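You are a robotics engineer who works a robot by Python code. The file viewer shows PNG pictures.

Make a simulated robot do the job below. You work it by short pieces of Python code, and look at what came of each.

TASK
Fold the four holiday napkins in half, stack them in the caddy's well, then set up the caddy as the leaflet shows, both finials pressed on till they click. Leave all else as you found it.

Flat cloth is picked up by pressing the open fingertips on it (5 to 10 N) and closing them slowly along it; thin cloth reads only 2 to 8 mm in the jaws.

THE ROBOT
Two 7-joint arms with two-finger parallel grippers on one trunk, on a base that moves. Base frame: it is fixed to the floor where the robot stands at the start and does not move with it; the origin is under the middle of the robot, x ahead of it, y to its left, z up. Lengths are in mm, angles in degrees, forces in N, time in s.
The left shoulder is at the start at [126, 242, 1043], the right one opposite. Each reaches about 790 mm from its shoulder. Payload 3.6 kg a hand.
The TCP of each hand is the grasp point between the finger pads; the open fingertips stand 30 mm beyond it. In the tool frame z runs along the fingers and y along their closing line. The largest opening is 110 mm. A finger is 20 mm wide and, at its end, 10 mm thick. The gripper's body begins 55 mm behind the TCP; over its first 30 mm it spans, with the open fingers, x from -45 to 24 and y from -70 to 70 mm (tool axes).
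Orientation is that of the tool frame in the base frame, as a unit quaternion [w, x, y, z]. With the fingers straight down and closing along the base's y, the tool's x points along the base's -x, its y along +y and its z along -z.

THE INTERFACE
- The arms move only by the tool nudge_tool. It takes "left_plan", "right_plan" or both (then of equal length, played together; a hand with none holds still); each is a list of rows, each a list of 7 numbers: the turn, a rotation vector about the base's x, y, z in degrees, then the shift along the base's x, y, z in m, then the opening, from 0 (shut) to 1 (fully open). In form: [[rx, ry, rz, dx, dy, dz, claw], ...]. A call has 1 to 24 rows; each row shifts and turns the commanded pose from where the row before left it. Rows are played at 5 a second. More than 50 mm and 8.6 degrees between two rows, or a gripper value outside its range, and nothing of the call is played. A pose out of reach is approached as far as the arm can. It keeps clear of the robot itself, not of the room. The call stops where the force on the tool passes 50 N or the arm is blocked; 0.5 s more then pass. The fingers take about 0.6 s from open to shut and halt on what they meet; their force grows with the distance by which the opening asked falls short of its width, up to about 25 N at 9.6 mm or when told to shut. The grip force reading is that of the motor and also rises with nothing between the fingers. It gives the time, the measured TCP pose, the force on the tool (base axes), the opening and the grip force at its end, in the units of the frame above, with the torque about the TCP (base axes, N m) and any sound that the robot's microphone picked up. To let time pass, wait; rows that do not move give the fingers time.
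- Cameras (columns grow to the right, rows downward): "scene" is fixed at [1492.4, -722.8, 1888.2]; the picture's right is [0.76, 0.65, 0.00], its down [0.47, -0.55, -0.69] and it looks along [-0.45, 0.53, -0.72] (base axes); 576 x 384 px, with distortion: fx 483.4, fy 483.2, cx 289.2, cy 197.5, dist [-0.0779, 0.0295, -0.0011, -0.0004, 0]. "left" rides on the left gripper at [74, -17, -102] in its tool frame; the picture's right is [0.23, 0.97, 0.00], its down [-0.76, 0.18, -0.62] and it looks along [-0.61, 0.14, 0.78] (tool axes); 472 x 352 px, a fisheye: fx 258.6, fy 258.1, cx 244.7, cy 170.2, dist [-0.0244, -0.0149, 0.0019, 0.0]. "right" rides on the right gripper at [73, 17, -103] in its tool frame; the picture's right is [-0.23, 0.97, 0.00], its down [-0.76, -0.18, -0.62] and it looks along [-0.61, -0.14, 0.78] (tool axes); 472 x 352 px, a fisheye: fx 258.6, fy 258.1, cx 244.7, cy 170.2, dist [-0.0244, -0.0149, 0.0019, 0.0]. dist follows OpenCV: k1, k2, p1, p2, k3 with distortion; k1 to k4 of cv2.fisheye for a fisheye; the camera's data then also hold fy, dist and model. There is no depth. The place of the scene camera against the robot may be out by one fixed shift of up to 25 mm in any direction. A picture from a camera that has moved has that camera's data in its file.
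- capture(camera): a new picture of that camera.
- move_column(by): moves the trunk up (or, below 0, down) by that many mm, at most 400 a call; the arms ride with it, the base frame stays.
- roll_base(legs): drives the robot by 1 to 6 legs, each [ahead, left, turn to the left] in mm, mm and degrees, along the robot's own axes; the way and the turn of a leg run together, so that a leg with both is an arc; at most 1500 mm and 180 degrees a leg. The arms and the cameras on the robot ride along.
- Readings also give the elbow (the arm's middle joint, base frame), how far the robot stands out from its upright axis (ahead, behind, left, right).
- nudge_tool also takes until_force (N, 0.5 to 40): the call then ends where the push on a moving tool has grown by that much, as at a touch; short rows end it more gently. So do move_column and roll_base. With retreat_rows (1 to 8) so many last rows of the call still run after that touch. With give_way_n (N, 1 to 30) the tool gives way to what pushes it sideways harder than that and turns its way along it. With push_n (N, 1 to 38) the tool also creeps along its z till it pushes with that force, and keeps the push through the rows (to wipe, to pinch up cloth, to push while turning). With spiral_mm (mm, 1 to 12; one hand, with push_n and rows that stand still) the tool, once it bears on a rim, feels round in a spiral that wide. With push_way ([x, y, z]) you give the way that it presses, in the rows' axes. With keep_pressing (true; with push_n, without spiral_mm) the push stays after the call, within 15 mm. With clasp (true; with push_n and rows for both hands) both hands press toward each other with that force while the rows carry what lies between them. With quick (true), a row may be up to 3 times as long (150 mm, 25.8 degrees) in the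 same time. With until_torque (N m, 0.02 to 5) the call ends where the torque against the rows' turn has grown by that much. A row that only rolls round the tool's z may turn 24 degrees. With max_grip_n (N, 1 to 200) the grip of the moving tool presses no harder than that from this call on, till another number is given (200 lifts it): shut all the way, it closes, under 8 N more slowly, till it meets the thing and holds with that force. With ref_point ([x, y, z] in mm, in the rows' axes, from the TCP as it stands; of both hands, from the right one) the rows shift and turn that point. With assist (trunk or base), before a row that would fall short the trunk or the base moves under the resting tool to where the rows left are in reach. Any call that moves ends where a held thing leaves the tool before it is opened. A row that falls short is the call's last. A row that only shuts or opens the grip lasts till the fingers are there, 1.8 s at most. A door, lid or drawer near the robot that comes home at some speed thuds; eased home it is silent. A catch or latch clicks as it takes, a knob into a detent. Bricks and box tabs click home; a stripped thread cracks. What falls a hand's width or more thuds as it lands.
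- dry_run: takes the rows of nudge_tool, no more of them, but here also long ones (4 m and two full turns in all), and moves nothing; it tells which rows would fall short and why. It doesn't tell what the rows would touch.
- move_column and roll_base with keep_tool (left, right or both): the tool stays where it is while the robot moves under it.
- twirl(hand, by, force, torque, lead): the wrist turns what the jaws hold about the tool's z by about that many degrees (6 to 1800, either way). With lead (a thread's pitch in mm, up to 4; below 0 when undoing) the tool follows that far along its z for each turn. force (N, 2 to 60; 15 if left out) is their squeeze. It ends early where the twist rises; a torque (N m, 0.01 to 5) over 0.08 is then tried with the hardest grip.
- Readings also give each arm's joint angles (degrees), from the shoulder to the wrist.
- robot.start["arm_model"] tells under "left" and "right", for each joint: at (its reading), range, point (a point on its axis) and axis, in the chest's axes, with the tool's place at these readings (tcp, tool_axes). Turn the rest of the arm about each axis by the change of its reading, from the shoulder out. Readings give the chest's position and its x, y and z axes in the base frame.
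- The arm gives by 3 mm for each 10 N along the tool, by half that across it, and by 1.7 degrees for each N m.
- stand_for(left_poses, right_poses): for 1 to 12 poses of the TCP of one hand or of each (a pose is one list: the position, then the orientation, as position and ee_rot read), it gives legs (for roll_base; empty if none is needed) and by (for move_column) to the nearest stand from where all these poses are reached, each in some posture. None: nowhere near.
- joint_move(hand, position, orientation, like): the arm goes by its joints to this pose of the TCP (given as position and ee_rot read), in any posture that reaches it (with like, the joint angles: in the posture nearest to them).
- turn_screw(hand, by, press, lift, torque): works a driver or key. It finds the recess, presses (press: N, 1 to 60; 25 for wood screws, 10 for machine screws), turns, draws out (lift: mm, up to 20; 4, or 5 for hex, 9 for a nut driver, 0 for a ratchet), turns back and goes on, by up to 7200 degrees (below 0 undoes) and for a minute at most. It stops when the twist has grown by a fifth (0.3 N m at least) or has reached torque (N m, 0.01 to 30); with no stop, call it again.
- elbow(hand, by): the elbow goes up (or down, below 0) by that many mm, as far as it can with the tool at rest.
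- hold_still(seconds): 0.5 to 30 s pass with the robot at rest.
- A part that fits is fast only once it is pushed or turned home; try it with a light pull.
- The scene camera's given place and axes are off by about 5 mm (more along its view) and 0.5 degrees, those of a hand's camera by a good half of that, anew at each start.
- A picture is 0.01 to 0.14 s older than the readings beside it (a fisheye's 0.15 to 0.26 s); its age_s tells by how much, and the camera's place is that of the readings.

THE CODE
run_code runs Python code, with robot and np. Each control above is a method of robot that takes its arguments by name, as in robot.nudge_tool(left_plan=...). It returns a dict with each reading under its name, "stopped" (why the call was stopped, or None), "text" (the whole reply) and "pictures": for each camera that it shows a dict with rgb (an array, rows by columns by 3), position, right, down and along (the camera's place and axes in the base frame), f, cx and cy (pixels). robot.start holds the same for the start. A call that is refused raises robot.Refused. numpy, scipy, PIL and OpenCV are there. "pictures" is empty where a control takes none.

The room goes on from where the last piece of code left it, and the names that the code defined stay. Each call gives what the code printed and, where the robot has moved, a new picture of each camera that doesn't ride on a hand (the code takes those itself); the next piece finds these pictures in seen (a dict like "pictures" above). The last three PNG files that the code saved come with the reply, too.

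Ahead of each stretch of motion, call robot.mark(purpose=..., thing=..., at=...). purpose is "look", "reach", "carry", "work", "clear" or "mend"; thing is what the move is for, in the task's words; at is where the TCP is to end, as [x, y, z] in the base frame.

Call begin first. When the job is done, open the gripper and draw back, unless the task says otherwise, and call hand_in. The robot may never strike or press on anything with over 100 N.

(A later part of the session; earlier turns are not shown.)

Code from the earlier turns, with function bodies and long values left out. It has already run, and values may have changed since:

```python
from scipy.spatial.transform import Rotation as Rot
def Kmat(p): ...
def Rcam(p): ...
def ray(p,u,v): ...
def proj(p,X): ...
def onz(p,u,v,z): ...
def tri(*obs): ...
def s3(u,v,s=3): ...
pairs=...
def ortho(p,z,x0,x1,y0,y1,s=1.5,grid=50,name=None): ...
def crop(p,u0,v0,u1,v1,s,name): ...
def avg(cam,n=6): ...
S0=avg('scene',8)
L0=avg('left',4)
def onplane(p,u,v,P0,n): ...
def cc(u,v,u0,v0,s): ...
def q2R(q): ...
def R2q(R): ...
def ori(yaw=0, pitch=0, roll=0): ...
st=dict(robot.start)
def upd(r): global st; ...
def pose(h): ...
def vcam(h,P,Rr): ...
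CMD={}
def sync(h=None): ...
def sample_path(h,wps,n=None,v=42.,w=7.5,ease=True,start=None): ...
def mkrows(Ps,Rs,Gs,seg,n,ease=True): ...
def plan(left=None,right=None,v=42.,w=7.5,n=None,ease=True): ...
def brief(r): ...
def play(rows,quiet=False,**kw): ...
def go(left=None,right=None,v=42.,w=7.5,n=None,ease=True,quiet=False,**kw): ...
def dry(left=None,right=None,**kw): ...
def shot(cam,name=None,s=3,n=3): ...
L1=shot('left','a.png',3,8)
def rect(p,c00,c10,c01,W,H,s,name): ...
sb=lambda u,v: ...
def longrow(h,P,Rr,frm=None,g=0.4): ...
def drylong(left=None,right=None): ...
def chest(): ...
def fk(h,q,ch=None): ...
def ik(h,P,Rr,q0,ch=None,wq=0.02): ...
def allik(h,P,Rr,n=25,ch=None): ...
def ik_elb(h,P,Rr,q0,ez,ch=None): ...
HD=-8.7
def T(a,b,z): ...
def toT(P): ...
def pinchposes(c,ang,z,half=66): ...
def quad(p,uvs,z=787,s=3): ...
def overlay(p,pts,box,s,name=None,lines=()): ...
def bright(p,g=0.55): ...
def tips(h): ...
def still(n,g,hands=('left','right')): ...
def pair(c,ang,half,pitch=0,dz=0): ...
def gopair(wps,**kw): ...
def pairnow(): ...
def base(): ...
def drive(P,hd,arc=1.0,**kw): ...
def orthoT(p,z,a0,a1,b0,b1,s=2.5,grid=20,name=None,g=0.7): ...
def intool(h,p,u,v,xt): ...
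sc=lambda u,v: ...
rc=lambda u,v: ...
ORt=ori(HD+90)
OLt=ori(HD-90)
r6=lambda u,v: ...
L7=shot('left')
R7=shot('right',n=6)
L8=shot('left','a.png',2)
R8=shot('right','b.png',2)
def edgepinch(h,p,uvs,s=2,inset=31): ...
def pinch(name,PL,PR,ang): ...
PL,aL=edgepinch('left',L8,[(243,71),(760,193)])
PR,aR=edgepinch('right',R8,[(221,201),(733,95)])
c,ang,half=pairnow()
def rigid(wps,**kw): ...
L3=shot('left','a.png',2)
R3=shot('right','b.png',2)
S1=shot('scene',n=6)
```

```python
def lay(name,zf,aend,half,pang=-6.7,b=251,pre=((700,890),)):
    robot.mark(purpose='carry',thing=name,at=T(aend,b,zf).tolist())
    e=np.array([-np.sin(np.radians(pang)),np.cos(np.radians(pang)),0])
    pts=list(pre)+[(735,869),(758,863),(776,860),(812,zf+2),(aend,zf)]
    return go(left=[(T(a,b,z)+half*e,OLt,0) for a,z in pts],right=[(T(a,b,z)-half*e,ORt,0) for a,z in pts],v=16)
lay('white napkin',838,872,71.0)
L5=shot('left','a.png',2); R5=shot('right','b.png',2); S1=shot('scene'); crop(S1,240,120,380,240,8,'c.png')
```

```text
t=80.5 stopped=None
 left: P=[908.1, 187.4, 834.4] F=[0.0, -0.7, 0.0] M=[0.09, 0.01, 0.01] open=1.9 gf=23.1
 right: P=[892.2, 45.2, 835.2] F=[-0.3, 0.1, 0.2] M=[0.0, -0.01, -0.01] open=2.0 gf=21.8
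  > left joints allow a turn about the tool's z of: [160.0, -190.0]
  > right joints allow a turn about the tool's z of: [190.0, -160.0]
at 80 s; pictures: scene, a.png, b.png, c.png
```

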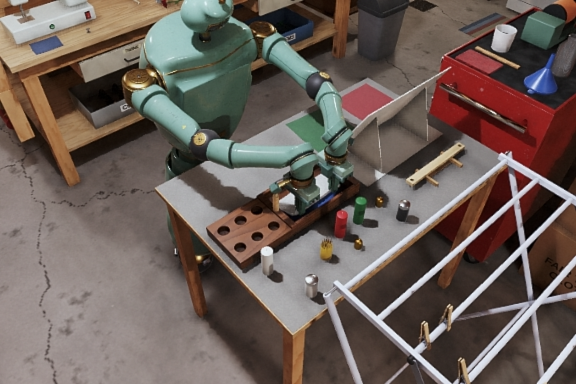

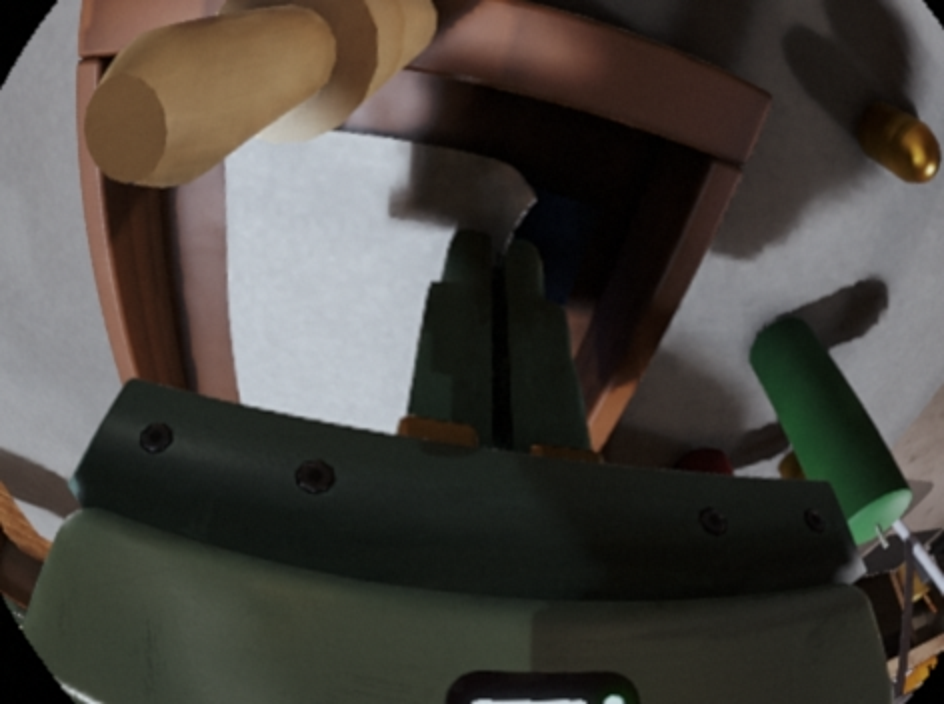

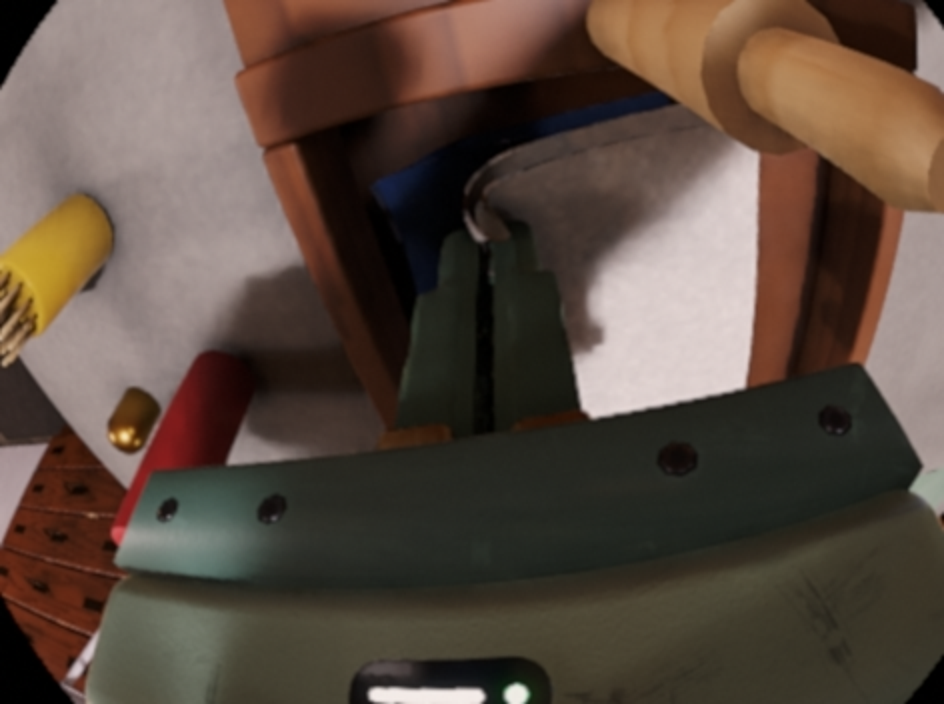

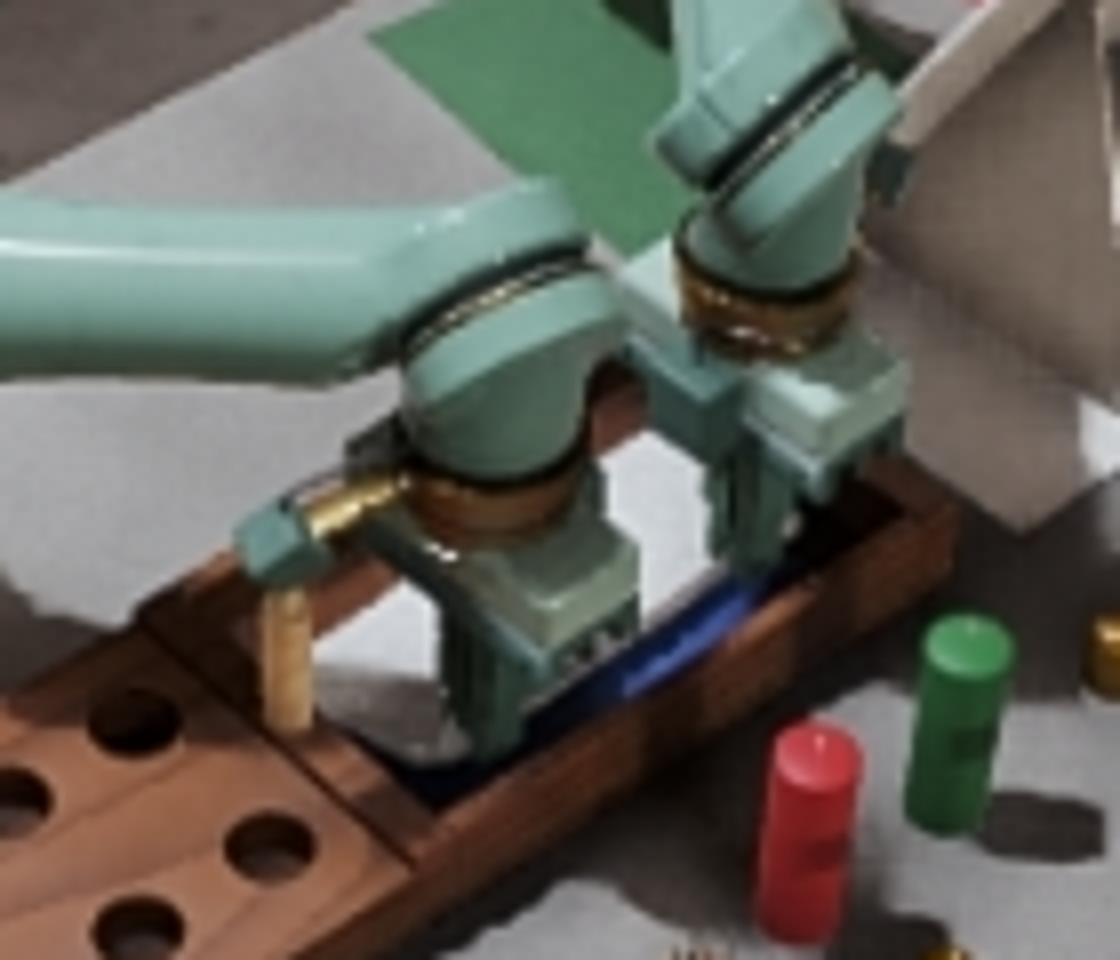

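```python
def release(name,fw=8,to=(800,262,915)):
    sync(); robot.mark(purpose='clear',thing=name,at=T(*to).tolist())
    Pl,Pr=CMD['left'][0],CMD['right'][0]
    go(left=[(Pl+T(fw,0,0),None,0.22)],right=[(Pr+T(fw,0,0),None,0.22)],n=1,ease=False,quiet=True)
    l,r_=pair(T(*to),HD,70)
    go(left=[(Pl+T(fw,0,32),None,0.22),(l[0],OLt,0.4)],right=[(Pr+T(fw,0,32),None,0.22),(r_[0],ORt,0.4)],v=28)
def viewwell():
    global L7,R7,S1
    L7=shot('left',n=5); R7=shot('right',n=5);orthoT(L7,798,740,930,110,390,4,name='a.png',g=0.6);orthoT(R7,798,740,930,110,390,4,name='b.png',g=0.6)
    S1=shot('scene',n=6); crop(bright(S1,0.7),260,150,360,235,12,'c.png')
release('white napkin'); viewwell()
```

```text
t=83.2 stopped=None
 left: P=[840.7, 207.0, 915.3] F=[0.5, -0.4, -0.3] M=[0.04, 0.05, 0.01] open=44.9 gf=0.1
 right: P=[819.5, 68.6, 914.3] F=[-0.1, -0.1, -0.2] M=[0.02, -0.01, 0.0] open=45.0 gf=0.1
  > left joints allow a turn about the tool's z of: [210.0, -200.0]
  > right joints allow a turn about the tool's z of: [190.0, -210.0]
at 83 s; pictures: scene, a.png, b.png, c.png
```

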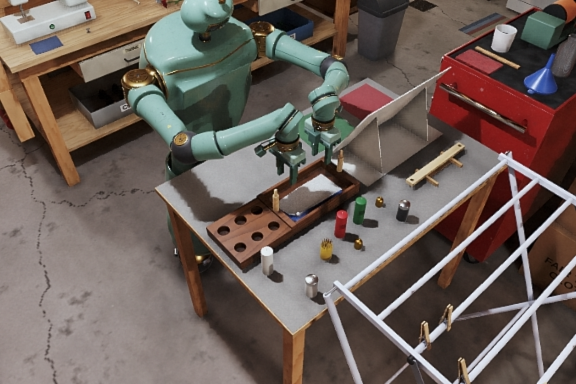

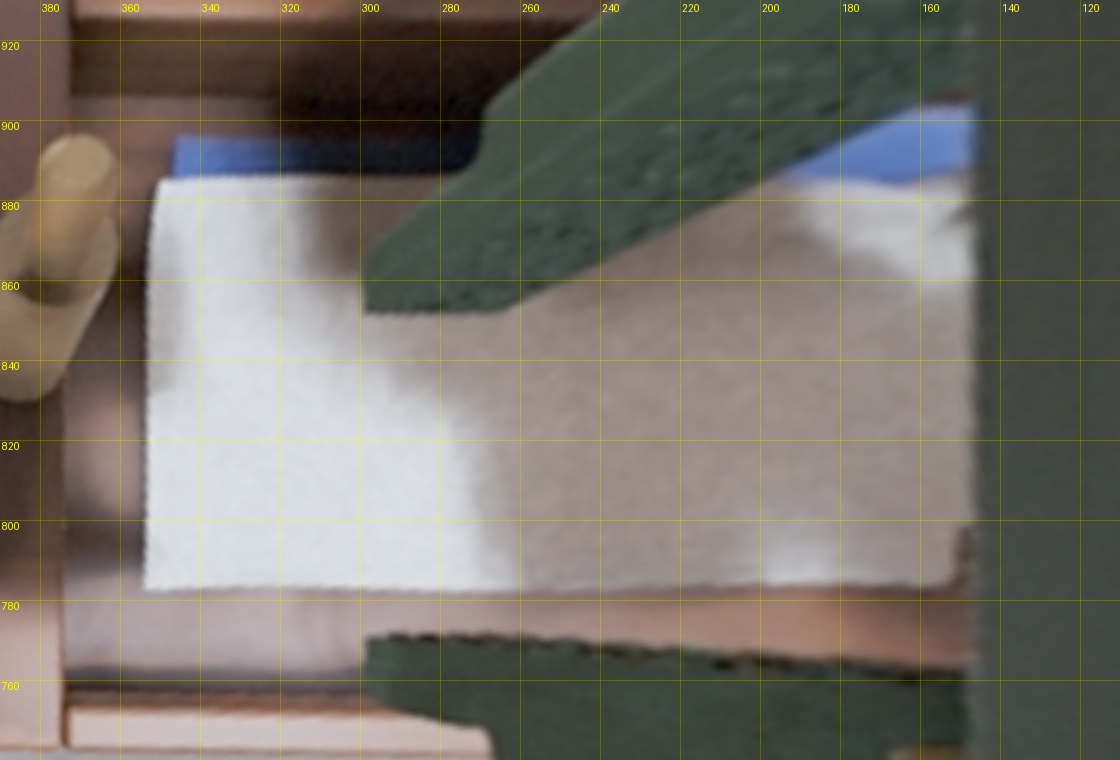

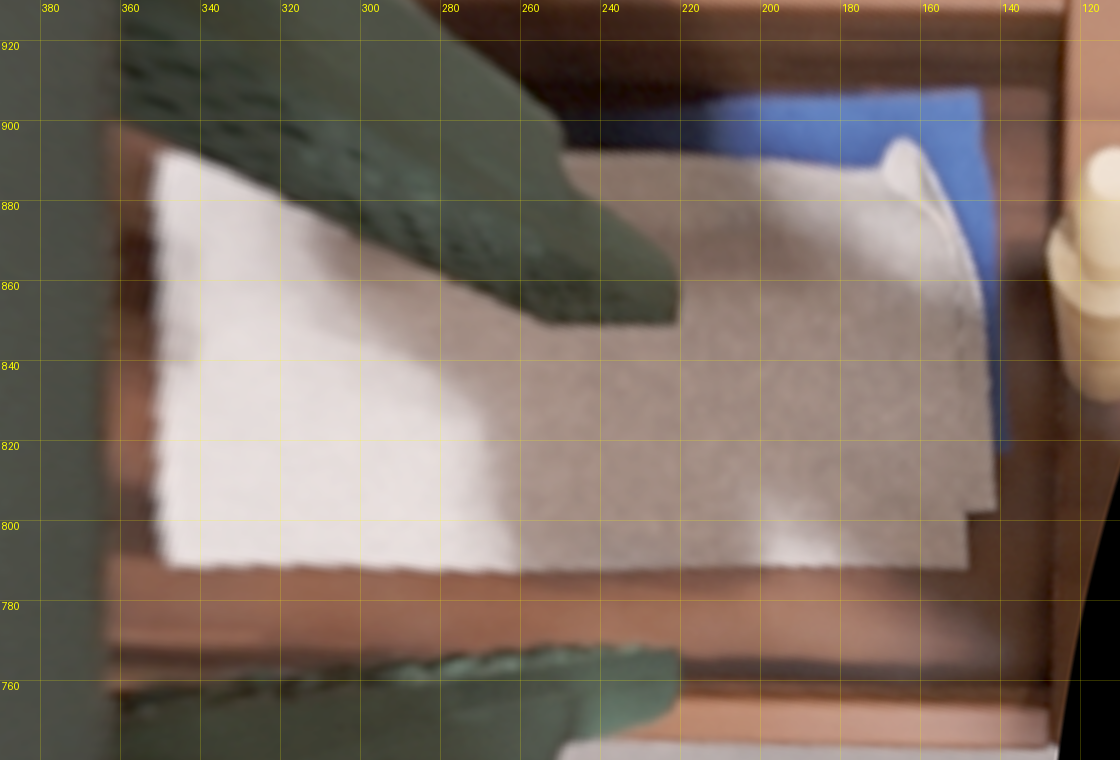

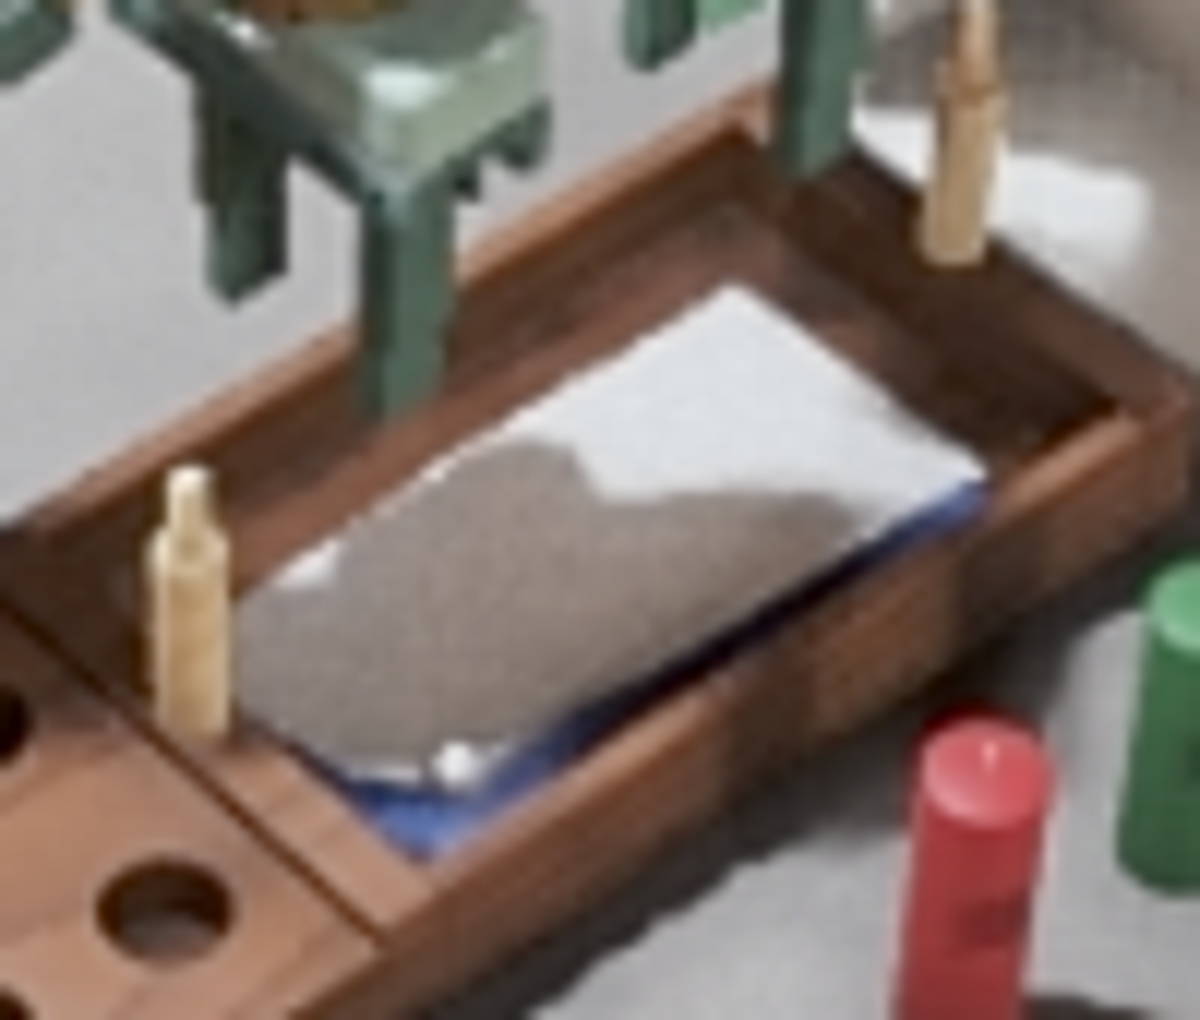

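```python
for uv in [(1332,168),(1620,25),(1665,338),(1325,255),(1580,392)]: print(uv,toT(onz(S0,*s3(*uv),958)))
for l in (60,100,130): print(l,drylong(*[[pair(T(a,249+l,z),HD,70)[i] for a,z in((700,910),(596,865),(596,812))] for i in(0,1)]))
for k in ['green00','green01','green10','red00','red01']: print(k,toT(onz(L0,*s3(*pairs[k][1]),783)))
print(toT(onz(L1,*s3(940,121),783)),toT(onz(L1,*s3(1225,252),783)),toT(onz(L1,*s3(823,88),783)))
```

```text
(1332, 168) [ 726.5 1024.7  958. ]
(1620, 25) [ 750.7 1714.7  958. ]
(1665, 338) [1186.4 1014.2  958. ]
(1325, 255) [841.7 853.9 958. ]
(1580, 392) [1174.2  851.6  958. ]
60 every row is in reach
100 every row is in reach
130 every row is in reach
green00 [490.6 447.7 783. ]
green01 [505.6 642.2 783. ]
green10 [688.9 432.1 783. ]
red00 [501.  684.6 783. ]
red01 [499.4 875.6 783. ]
[700.3 684.9 783. ] [696.9 878.7 783. ] [704.9 626.7 783. ]
at 83 s; pictures: scene
```

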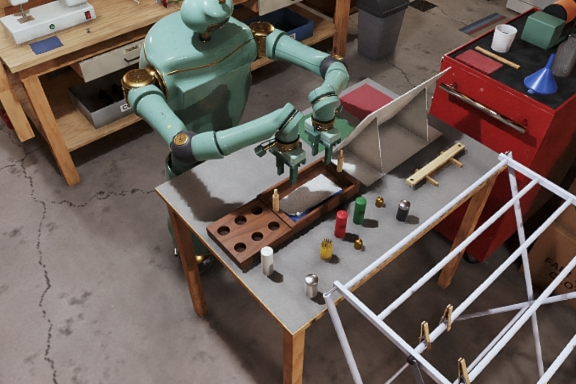

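```python
robot.mark(purpose='reach',thing='green napkin',at=T(597,537,862).tolist())
gopair([(T(700,300,905),-11,70,0,0.45),(T(597,349,862),-13.2,70,0,0.45)],v=40,quiet=True)
r=drive(T(191,437,0),-9.0)
L8=shot('left','a.png',2); R8=shot('right','b.png',2); print(toT(pairnow()[0]),toT(st['left_elbow']))
```

```text
t=86.9 stopped=None
 left: P=[686.6, 510.0, 862.7] F=[0.2, -0.8, 0.5] M=[0.08, 0.04, 0.02] open=48.9 gf=0.1
 right: P=[653.8, 373.2, 862.2] F=[-0.3, -0.1, 0.2] M=[-0.01, -0.03, 0.0] open=49.2 gf=0.0
 base [253.2, 403.1, -8.7] [189.3 436.8   0. ] chest [360.7, 385.4, 1049.8]
[595.7 537.9 862.5] [ 546.   887.8 1002.9]
at 87 s; pictures: scene, a.png, b.png
```

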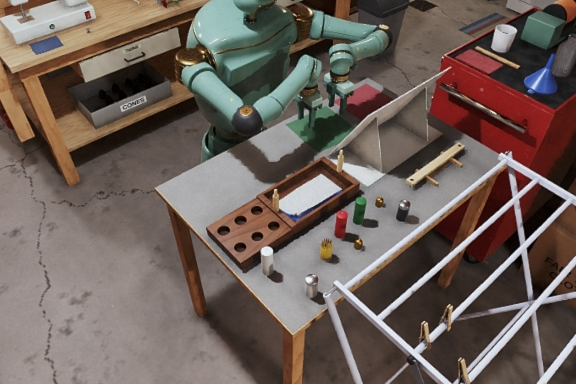

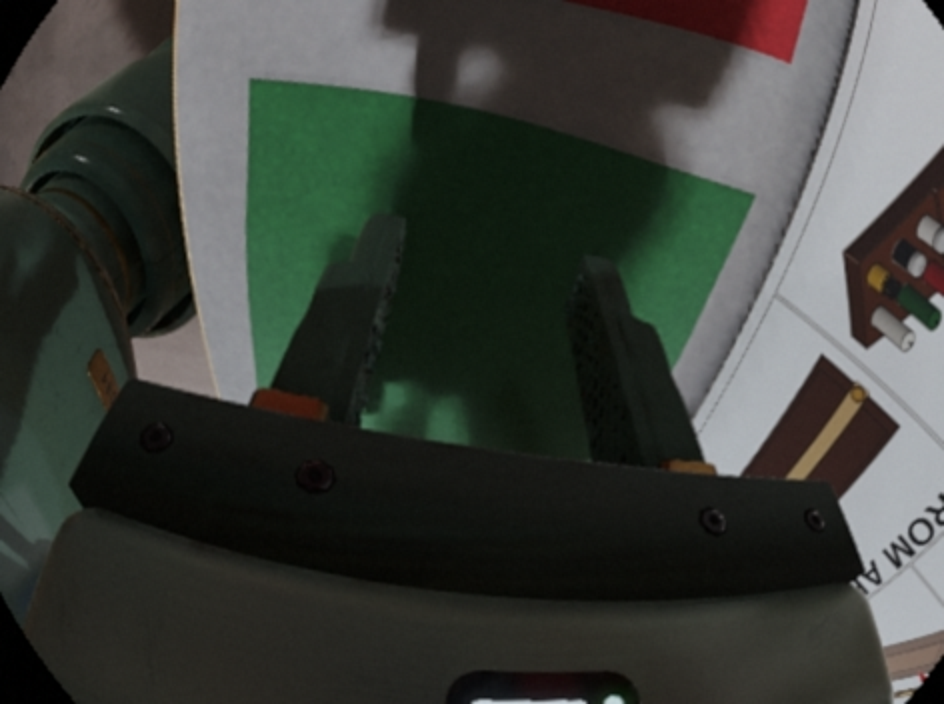

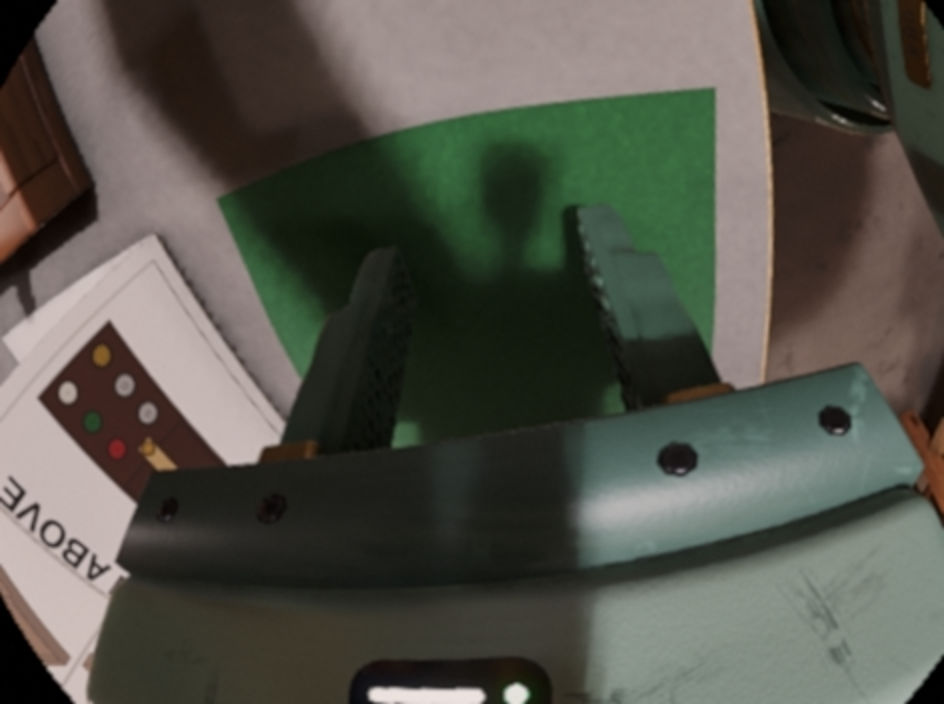

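```python
PL,aL=edgepinch('left',L8,[(250,78),(755,196)]); PR,aR=edgepinch('right',R8,[(218,199),(715,88)])
def pinchL(name,PL,PR,ang,g=0.45):
    PL=np.r_[PL[:2],816.]; PR=np.r_[PR[:2],817.]
    robot.mark(purpose='reach',thing=name,at=PL.tolist())
    go(left=[(PL,ori(ang-90),g)],right=[(PR,ori(ang+90),0.36)],v=16,quiet=True)
    robot.mark(purpose='work',thing=name+' (pinch the fold)',at=PL.tolist())
    play(still(6,g,('left',)),push_n=8)
    if st['left_ft_force'][2]<5: play(still(4,g,('left',)),push_n=8)
    if st['left_ft_force'][2]>=5:
        play(still(0,[0.37,0.29,0.21,0.13,0,0],('left',)),push_n=8)
pinchL('green napkin',PL,PR,(aL+aR)/2)
L3=shot('left'); R3=shot('right'); crop(bright(L3),0,0,472,260,3,'a.png'); crop(bright(R3),0,0,472,260,3,'b.png'); S1=shot('scene'); crop(S1,270,70,390,170,8,'c.png')
```

```text
left len 201.2 ang -13.3 pinch [604.4 609.2 783. ]
right len 200.0 ang -13.7 pinch [598.  467.3 783. ]
t=89.6 stopped=None
 left: P=[689.2, 510.7, 812.1] F=[0.3, -0.6, 7.4] M=[0.09, 0.12, 0.02] open=48.8 gf=0.1
 right: P=[661.6, 371.3, 816.8] F=[0.1, 0.1, -0.1] M=[-0.02, 0.02, 0.0] open=40.2 gf=0.0
  > left joints allow a turn about the tool's z of: [220.0, -150.0]
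t=96.6 stopped=None
 left: P=[688.2, 510.6, 812.1] F=[-1.4, 0.0, 6.5] M=[0.11, 0.04, 0.02] open=7.9 gf=10.1
 right: P=[661.3, 371.5, 817.2] F=[0.0, 0.1, -0.2] M=[-0.02, 0.0, 0.0] open=40.2 gf=0.0
  > left joints allow a turn about the tool's z of: [220.0, -150.0]
at 97 s; pictures: scene, a.png, b.png, c.png
```

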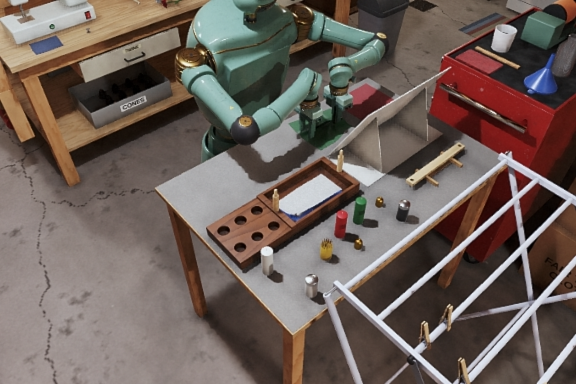

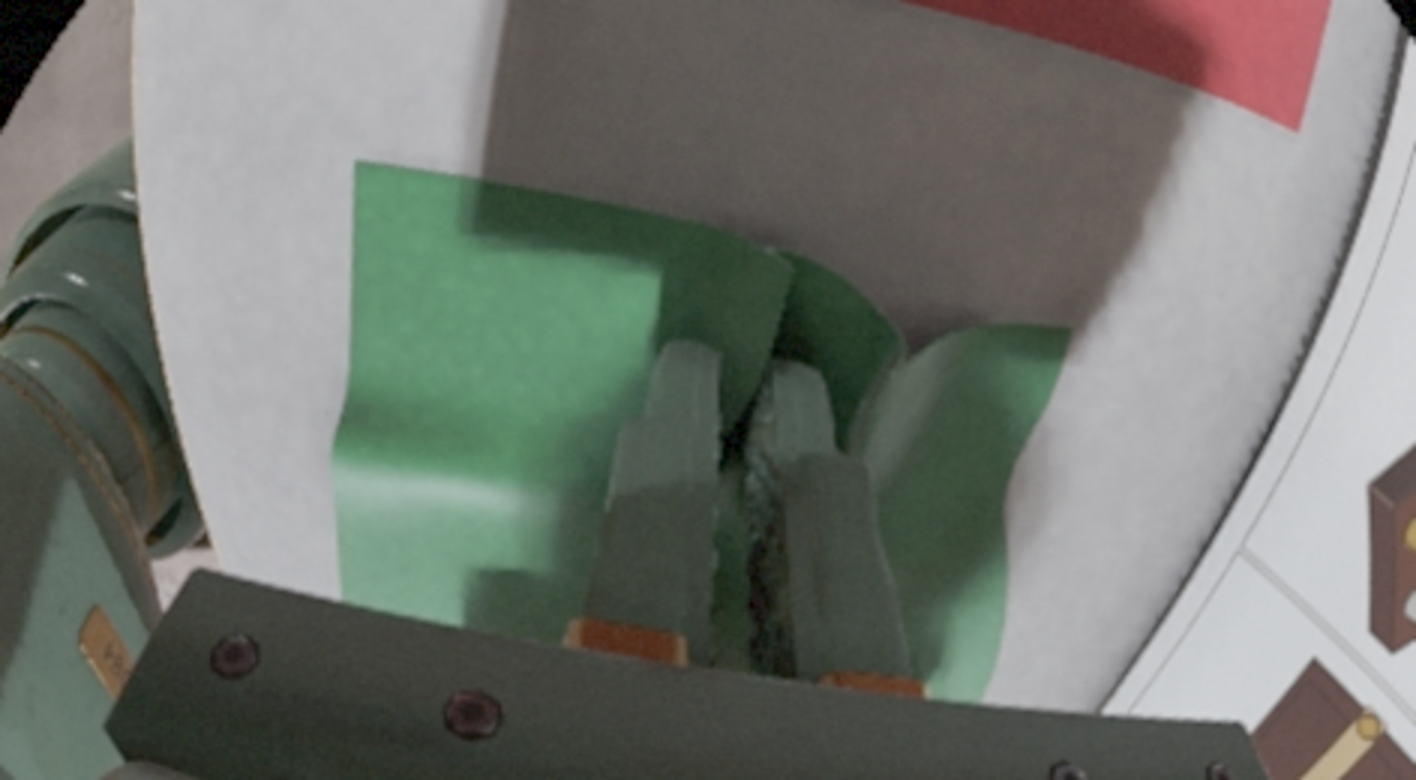

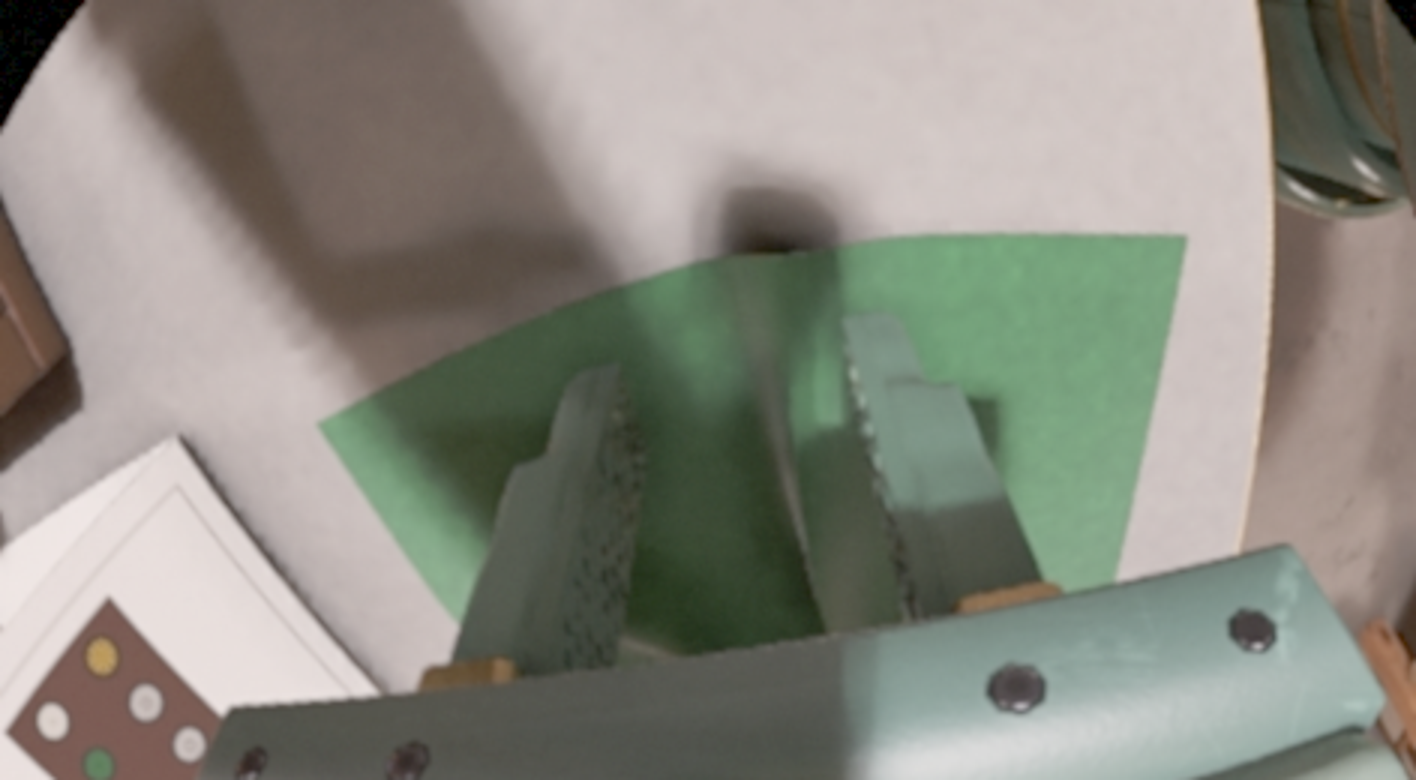

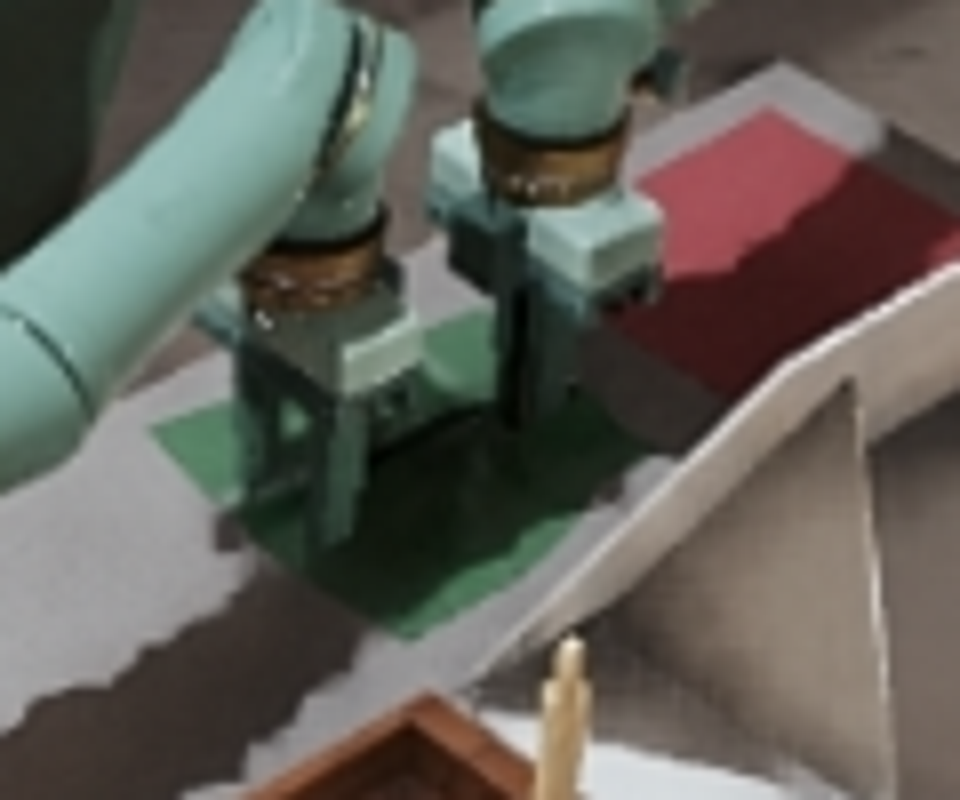

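```python
for h,p,uv in(('left',L3,[(355,161),(1075,328),(333,455),(903,350)]),('right',R3,[(318,425),(1187,236),(745,255)])):
    P,Rr=pose(h); print(h,[Rr.inv().apply(onz(p,*s3(*x,3),783)-P) for x in uv])
L3=shot('left',n=8); crop(bright(L3,0.5),190,60,370,230,6,'a.png')
S1=shot('scene',n=10); crop(bright(S1,0.5),283,100,358,155,16,'c.png')
print(st['left_ee_rot'],pose('left')[1].apply([0,0,1])*100,pose('right')[1].apply([0,0,1])*100)
```

```text
left [array([ 36.4, -78. ,  28.9]), array([33.1, 61.2, 29.3]), array([-31.4, -84.4,  28.9]), array([18.6, 29. , 29.2])]
right [array([ 14.3, -95.6,  33.9]), array([17. , 98.5, 34.5]), array([26.2,  7.8, 34.2])]
[0.001, 0.785, 0.62, 0.001] [   0.3   -0.  -100. ] [  -0.3    0.  -100. ]
at 97 s; pictures: a.png, c.png
```

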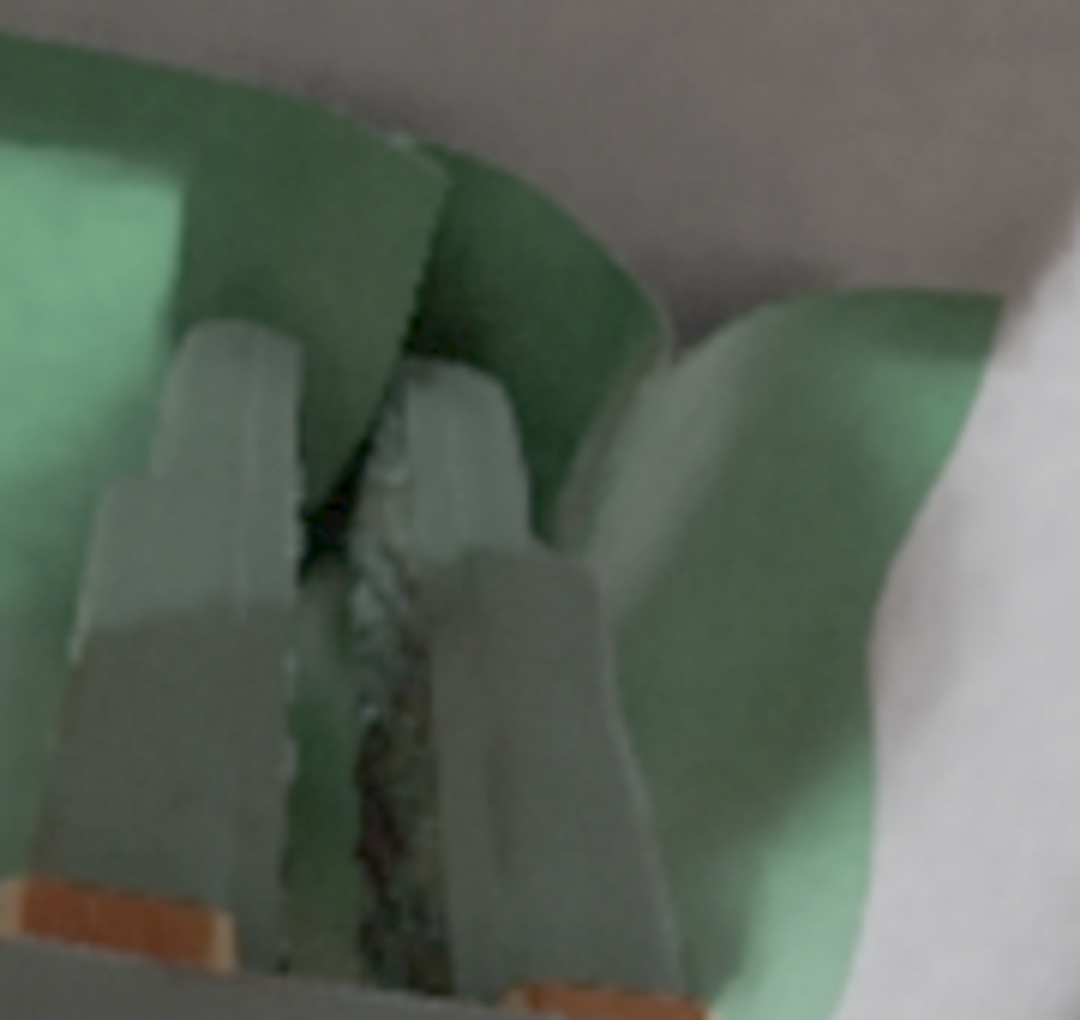

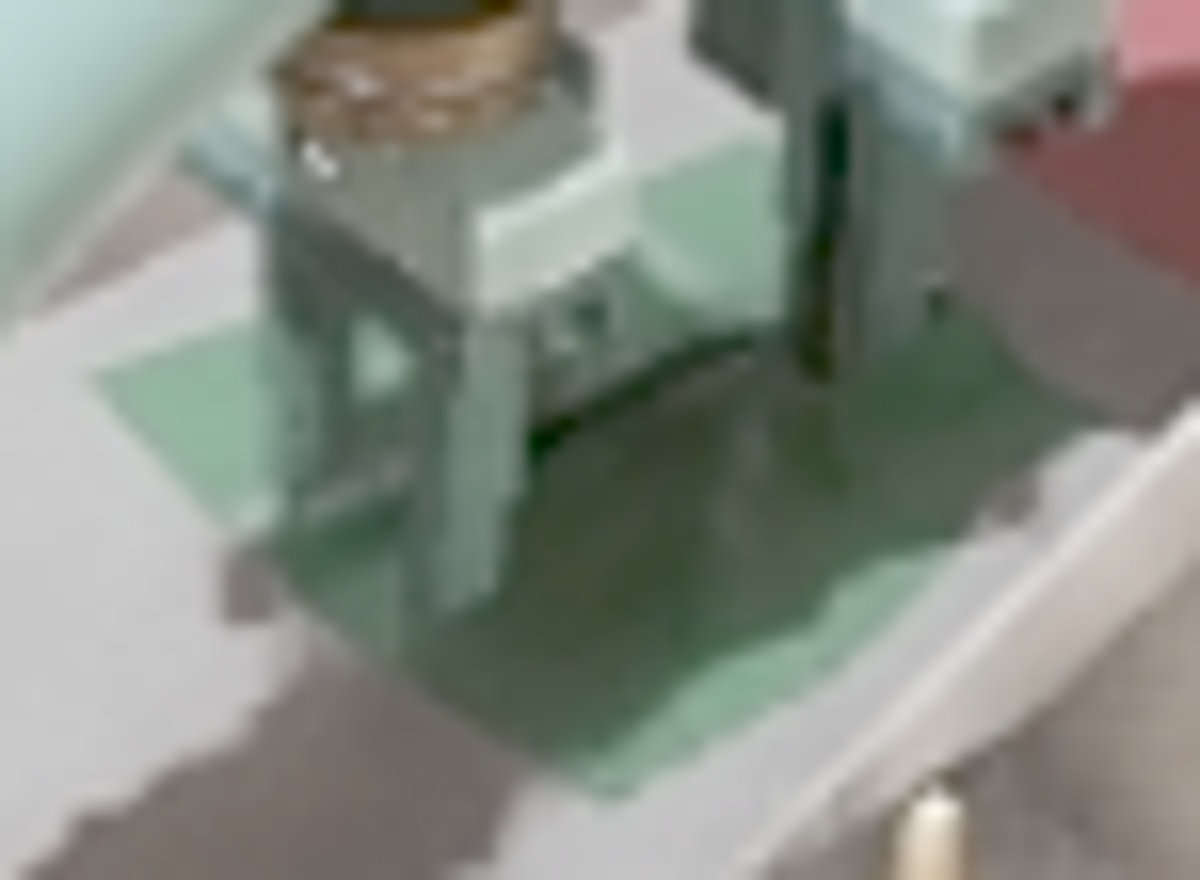

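```python
sync('right'); P,Rr=CMD['right']
robot.mark(purpose='mend',thing='green napkin (pinch the fold)',at=(P+Rr.apply([5,3.5,5])).tolist())
go(right=[(P+Rr.apply([-9,3.5,1.5]),None,0.38)],n=2,ease=False,quiet=True)
play(still(6,0.38,('right',)),push_n=7)
d=Rr.apply([13,0,0])/1000/4
if st['right_ft_force'][2]>4.5:
    play({'right':[[0,0,0,*d,0.30],[0,0,0,*d,0.22],[0,0,0,*d,0.14],[0,0,0,*d,0.0],[0,0,0,0,0,0,0]],'left':[[0,0,0,0,0,0,g] for g in(0,0,0.13,0,0)]},push_n=6)
L3=shot('left'); R3=shot('right'); crop(bright(L3),0,0,472,260,3,'a.png'); crop(bright(R3),0,0,472,260,3,'b.png'); S1=shot('scene',n=8); crop(bright(S1,0.5),283,100,358,155,14,'c.png')
```

```text
t=99.0 stopped=None
 left: P=[688.1, 510.6, 812.1] F=[-0.5, 0.4, 7.1] M=[0.14, 0.04, 0.02] open=7.9 gf=10.1
 right: P=[660.2, 381.7, 810.3] F=[-0.4, -0.8, 6.4] M=[-0.07, -0.01, 0.0] open=39.9 gf=1.4
  > right joints allow a turn about the tool's z of: [180.0, -250.0]
t=100.4 stopped=None
 left: P=[688.5, 510.2, 812.6] F=[-0.4, -5.3, 4.4] M=[-0.1, 0.02, 0.02] open=7.9 gf=10.3
 right: P=[657.3, 371.4, 810.6] F=[2.3, 8.2, 5.6] M=[0.19, -0.06, 0.02] open=8.5 gf=8.8
  > left joints allow a turn about the tool's z of: [220.0, -150.0]
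  > right joints allow a turn about the tool's z of: [180.0, -250.0]
at 100 s; pictures: scene, a.png, b.png, c.png
```

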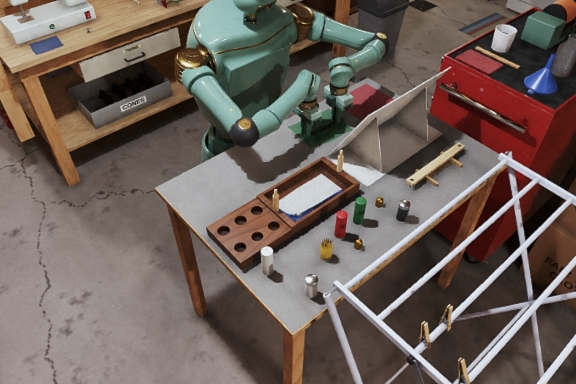

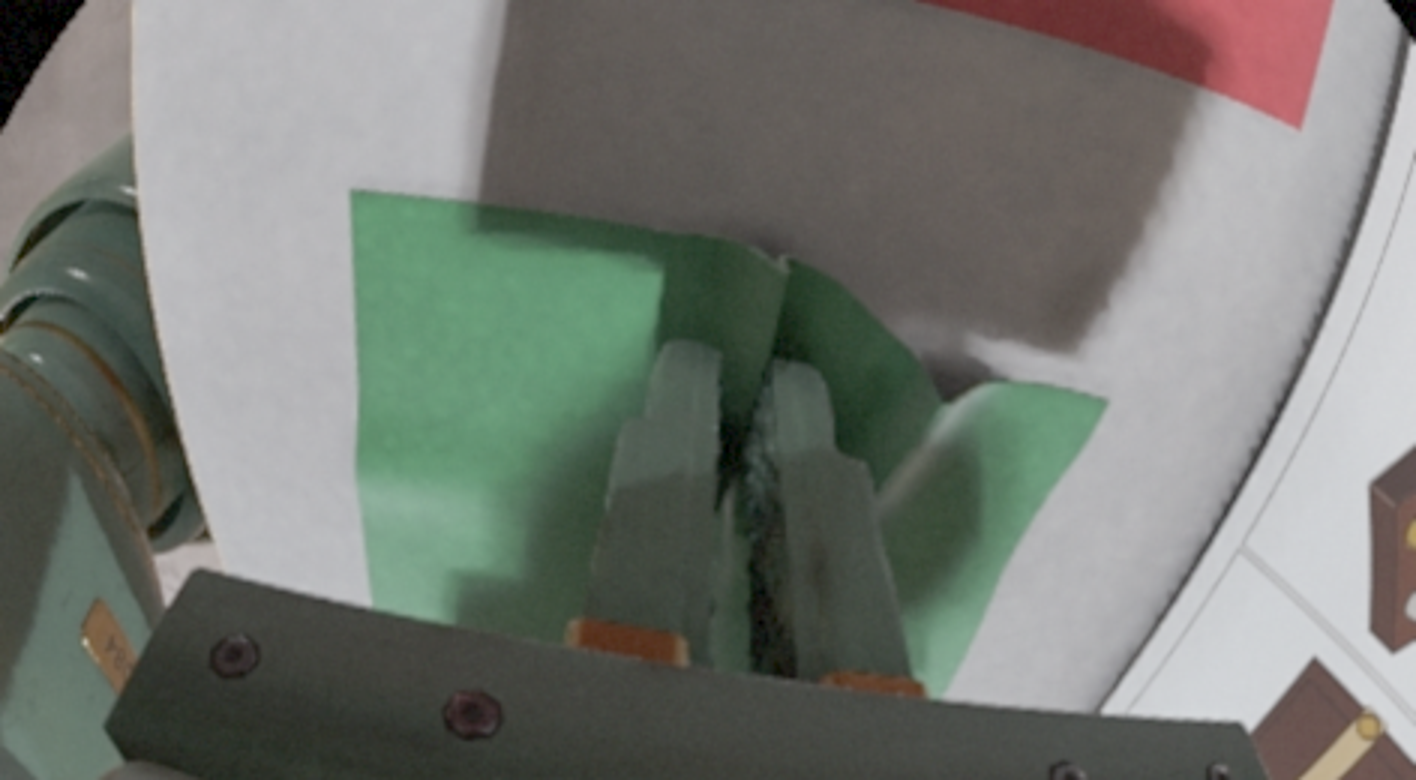

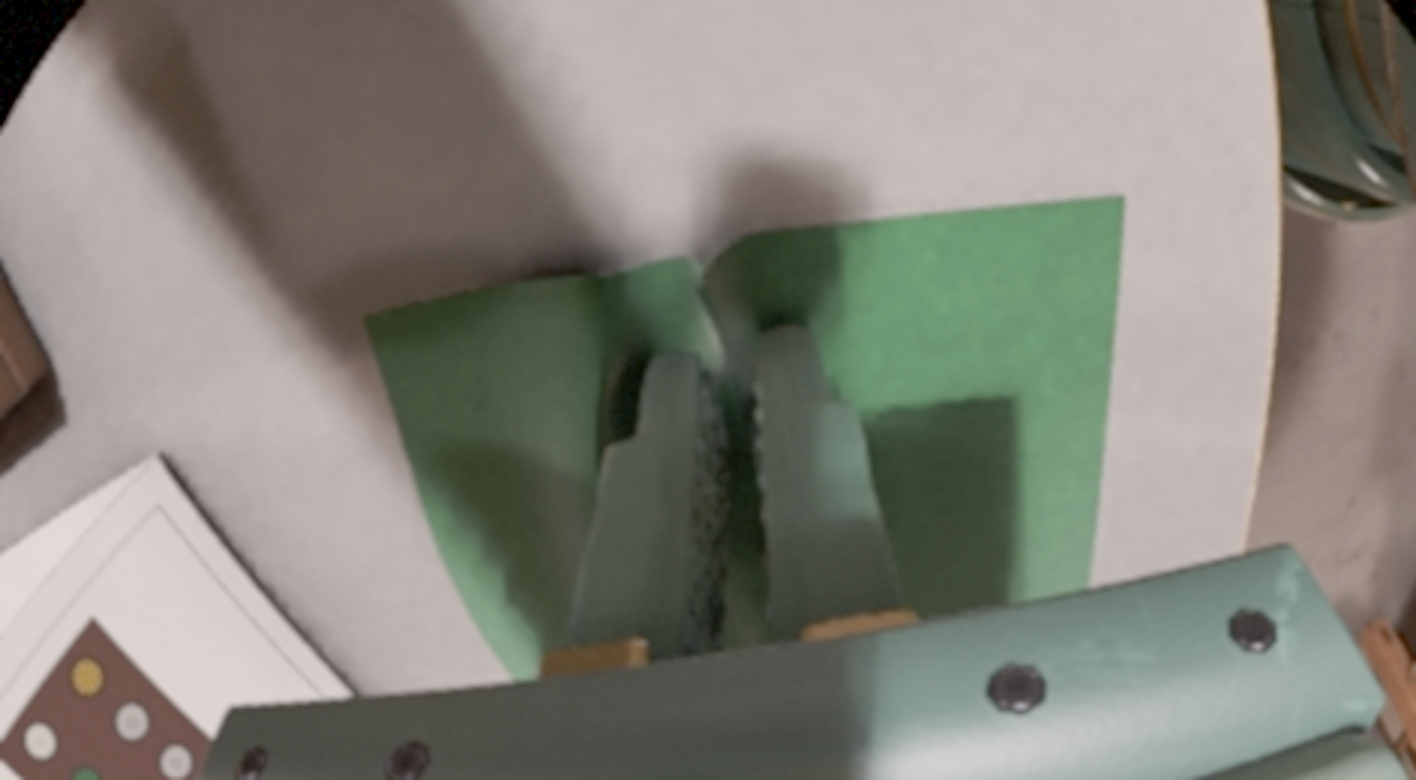

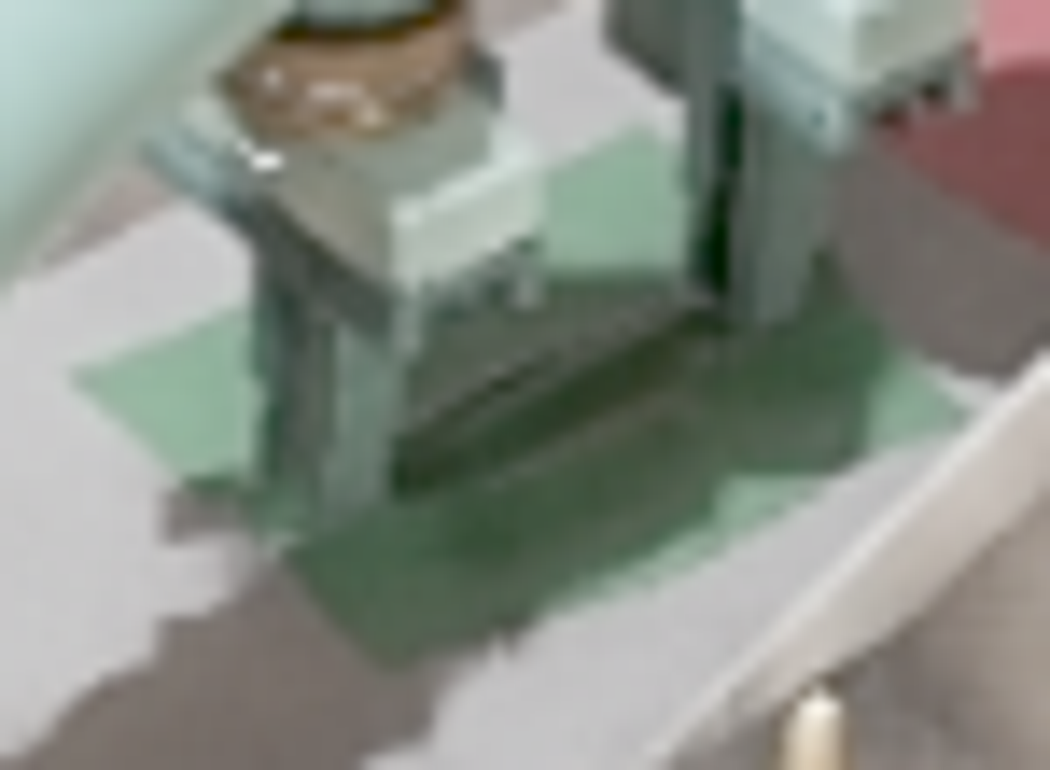

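```python
sync(); c,ang,half=pairnow(); print(toT(c),ang,half)
Pl,Pr=CMD['left'][0],CMD['right'][0]; e=(Pl-Pr)/np.linalg.norm(Pl-Pr)
robot.mark(purpose='work',thing='green napkin (fold in half)',at=(c+[0,0,100]).tolist())
go(left=[(Pl+[0,0,34],None,0)],right=[(Pr+3.5*e+[0,0,35],None,0)],v=9)
L3=shot('left'); R3=shot('right'); crop(bright(L3),0,0,472,260,3,'a.png'); crop(bright(R3),0,0,472,260,3,'b.png'); S1=shot('scene',n=8); crop(bright(S1,0.5),283,100,358,155,14,'c.png')
```

```text
[598.5 537.5 811.6] -12.668595853902257 71.13170882243728
t=102.6 stopped=None
 left: P=[689.5, 511.6, 843.9] F=[0.3, -0.6, 0.2] M=[0.07, 0.05, 0.0] open=1.8 gf=24.9
 right: P=[658.5, 372.3, 842.9] F=[0.0, 0.1, -0.1] M=[0.0, 0.01, 0.0] open=2.3 gf=25.0
  > left joints allow a turn about the tool's z of: [230.0, -170.0]
  > right joints allow a turn about the tool's z of: [180.0, -250.0]
at 103 s; pictures: scene, a.png, b.png, c.png
```

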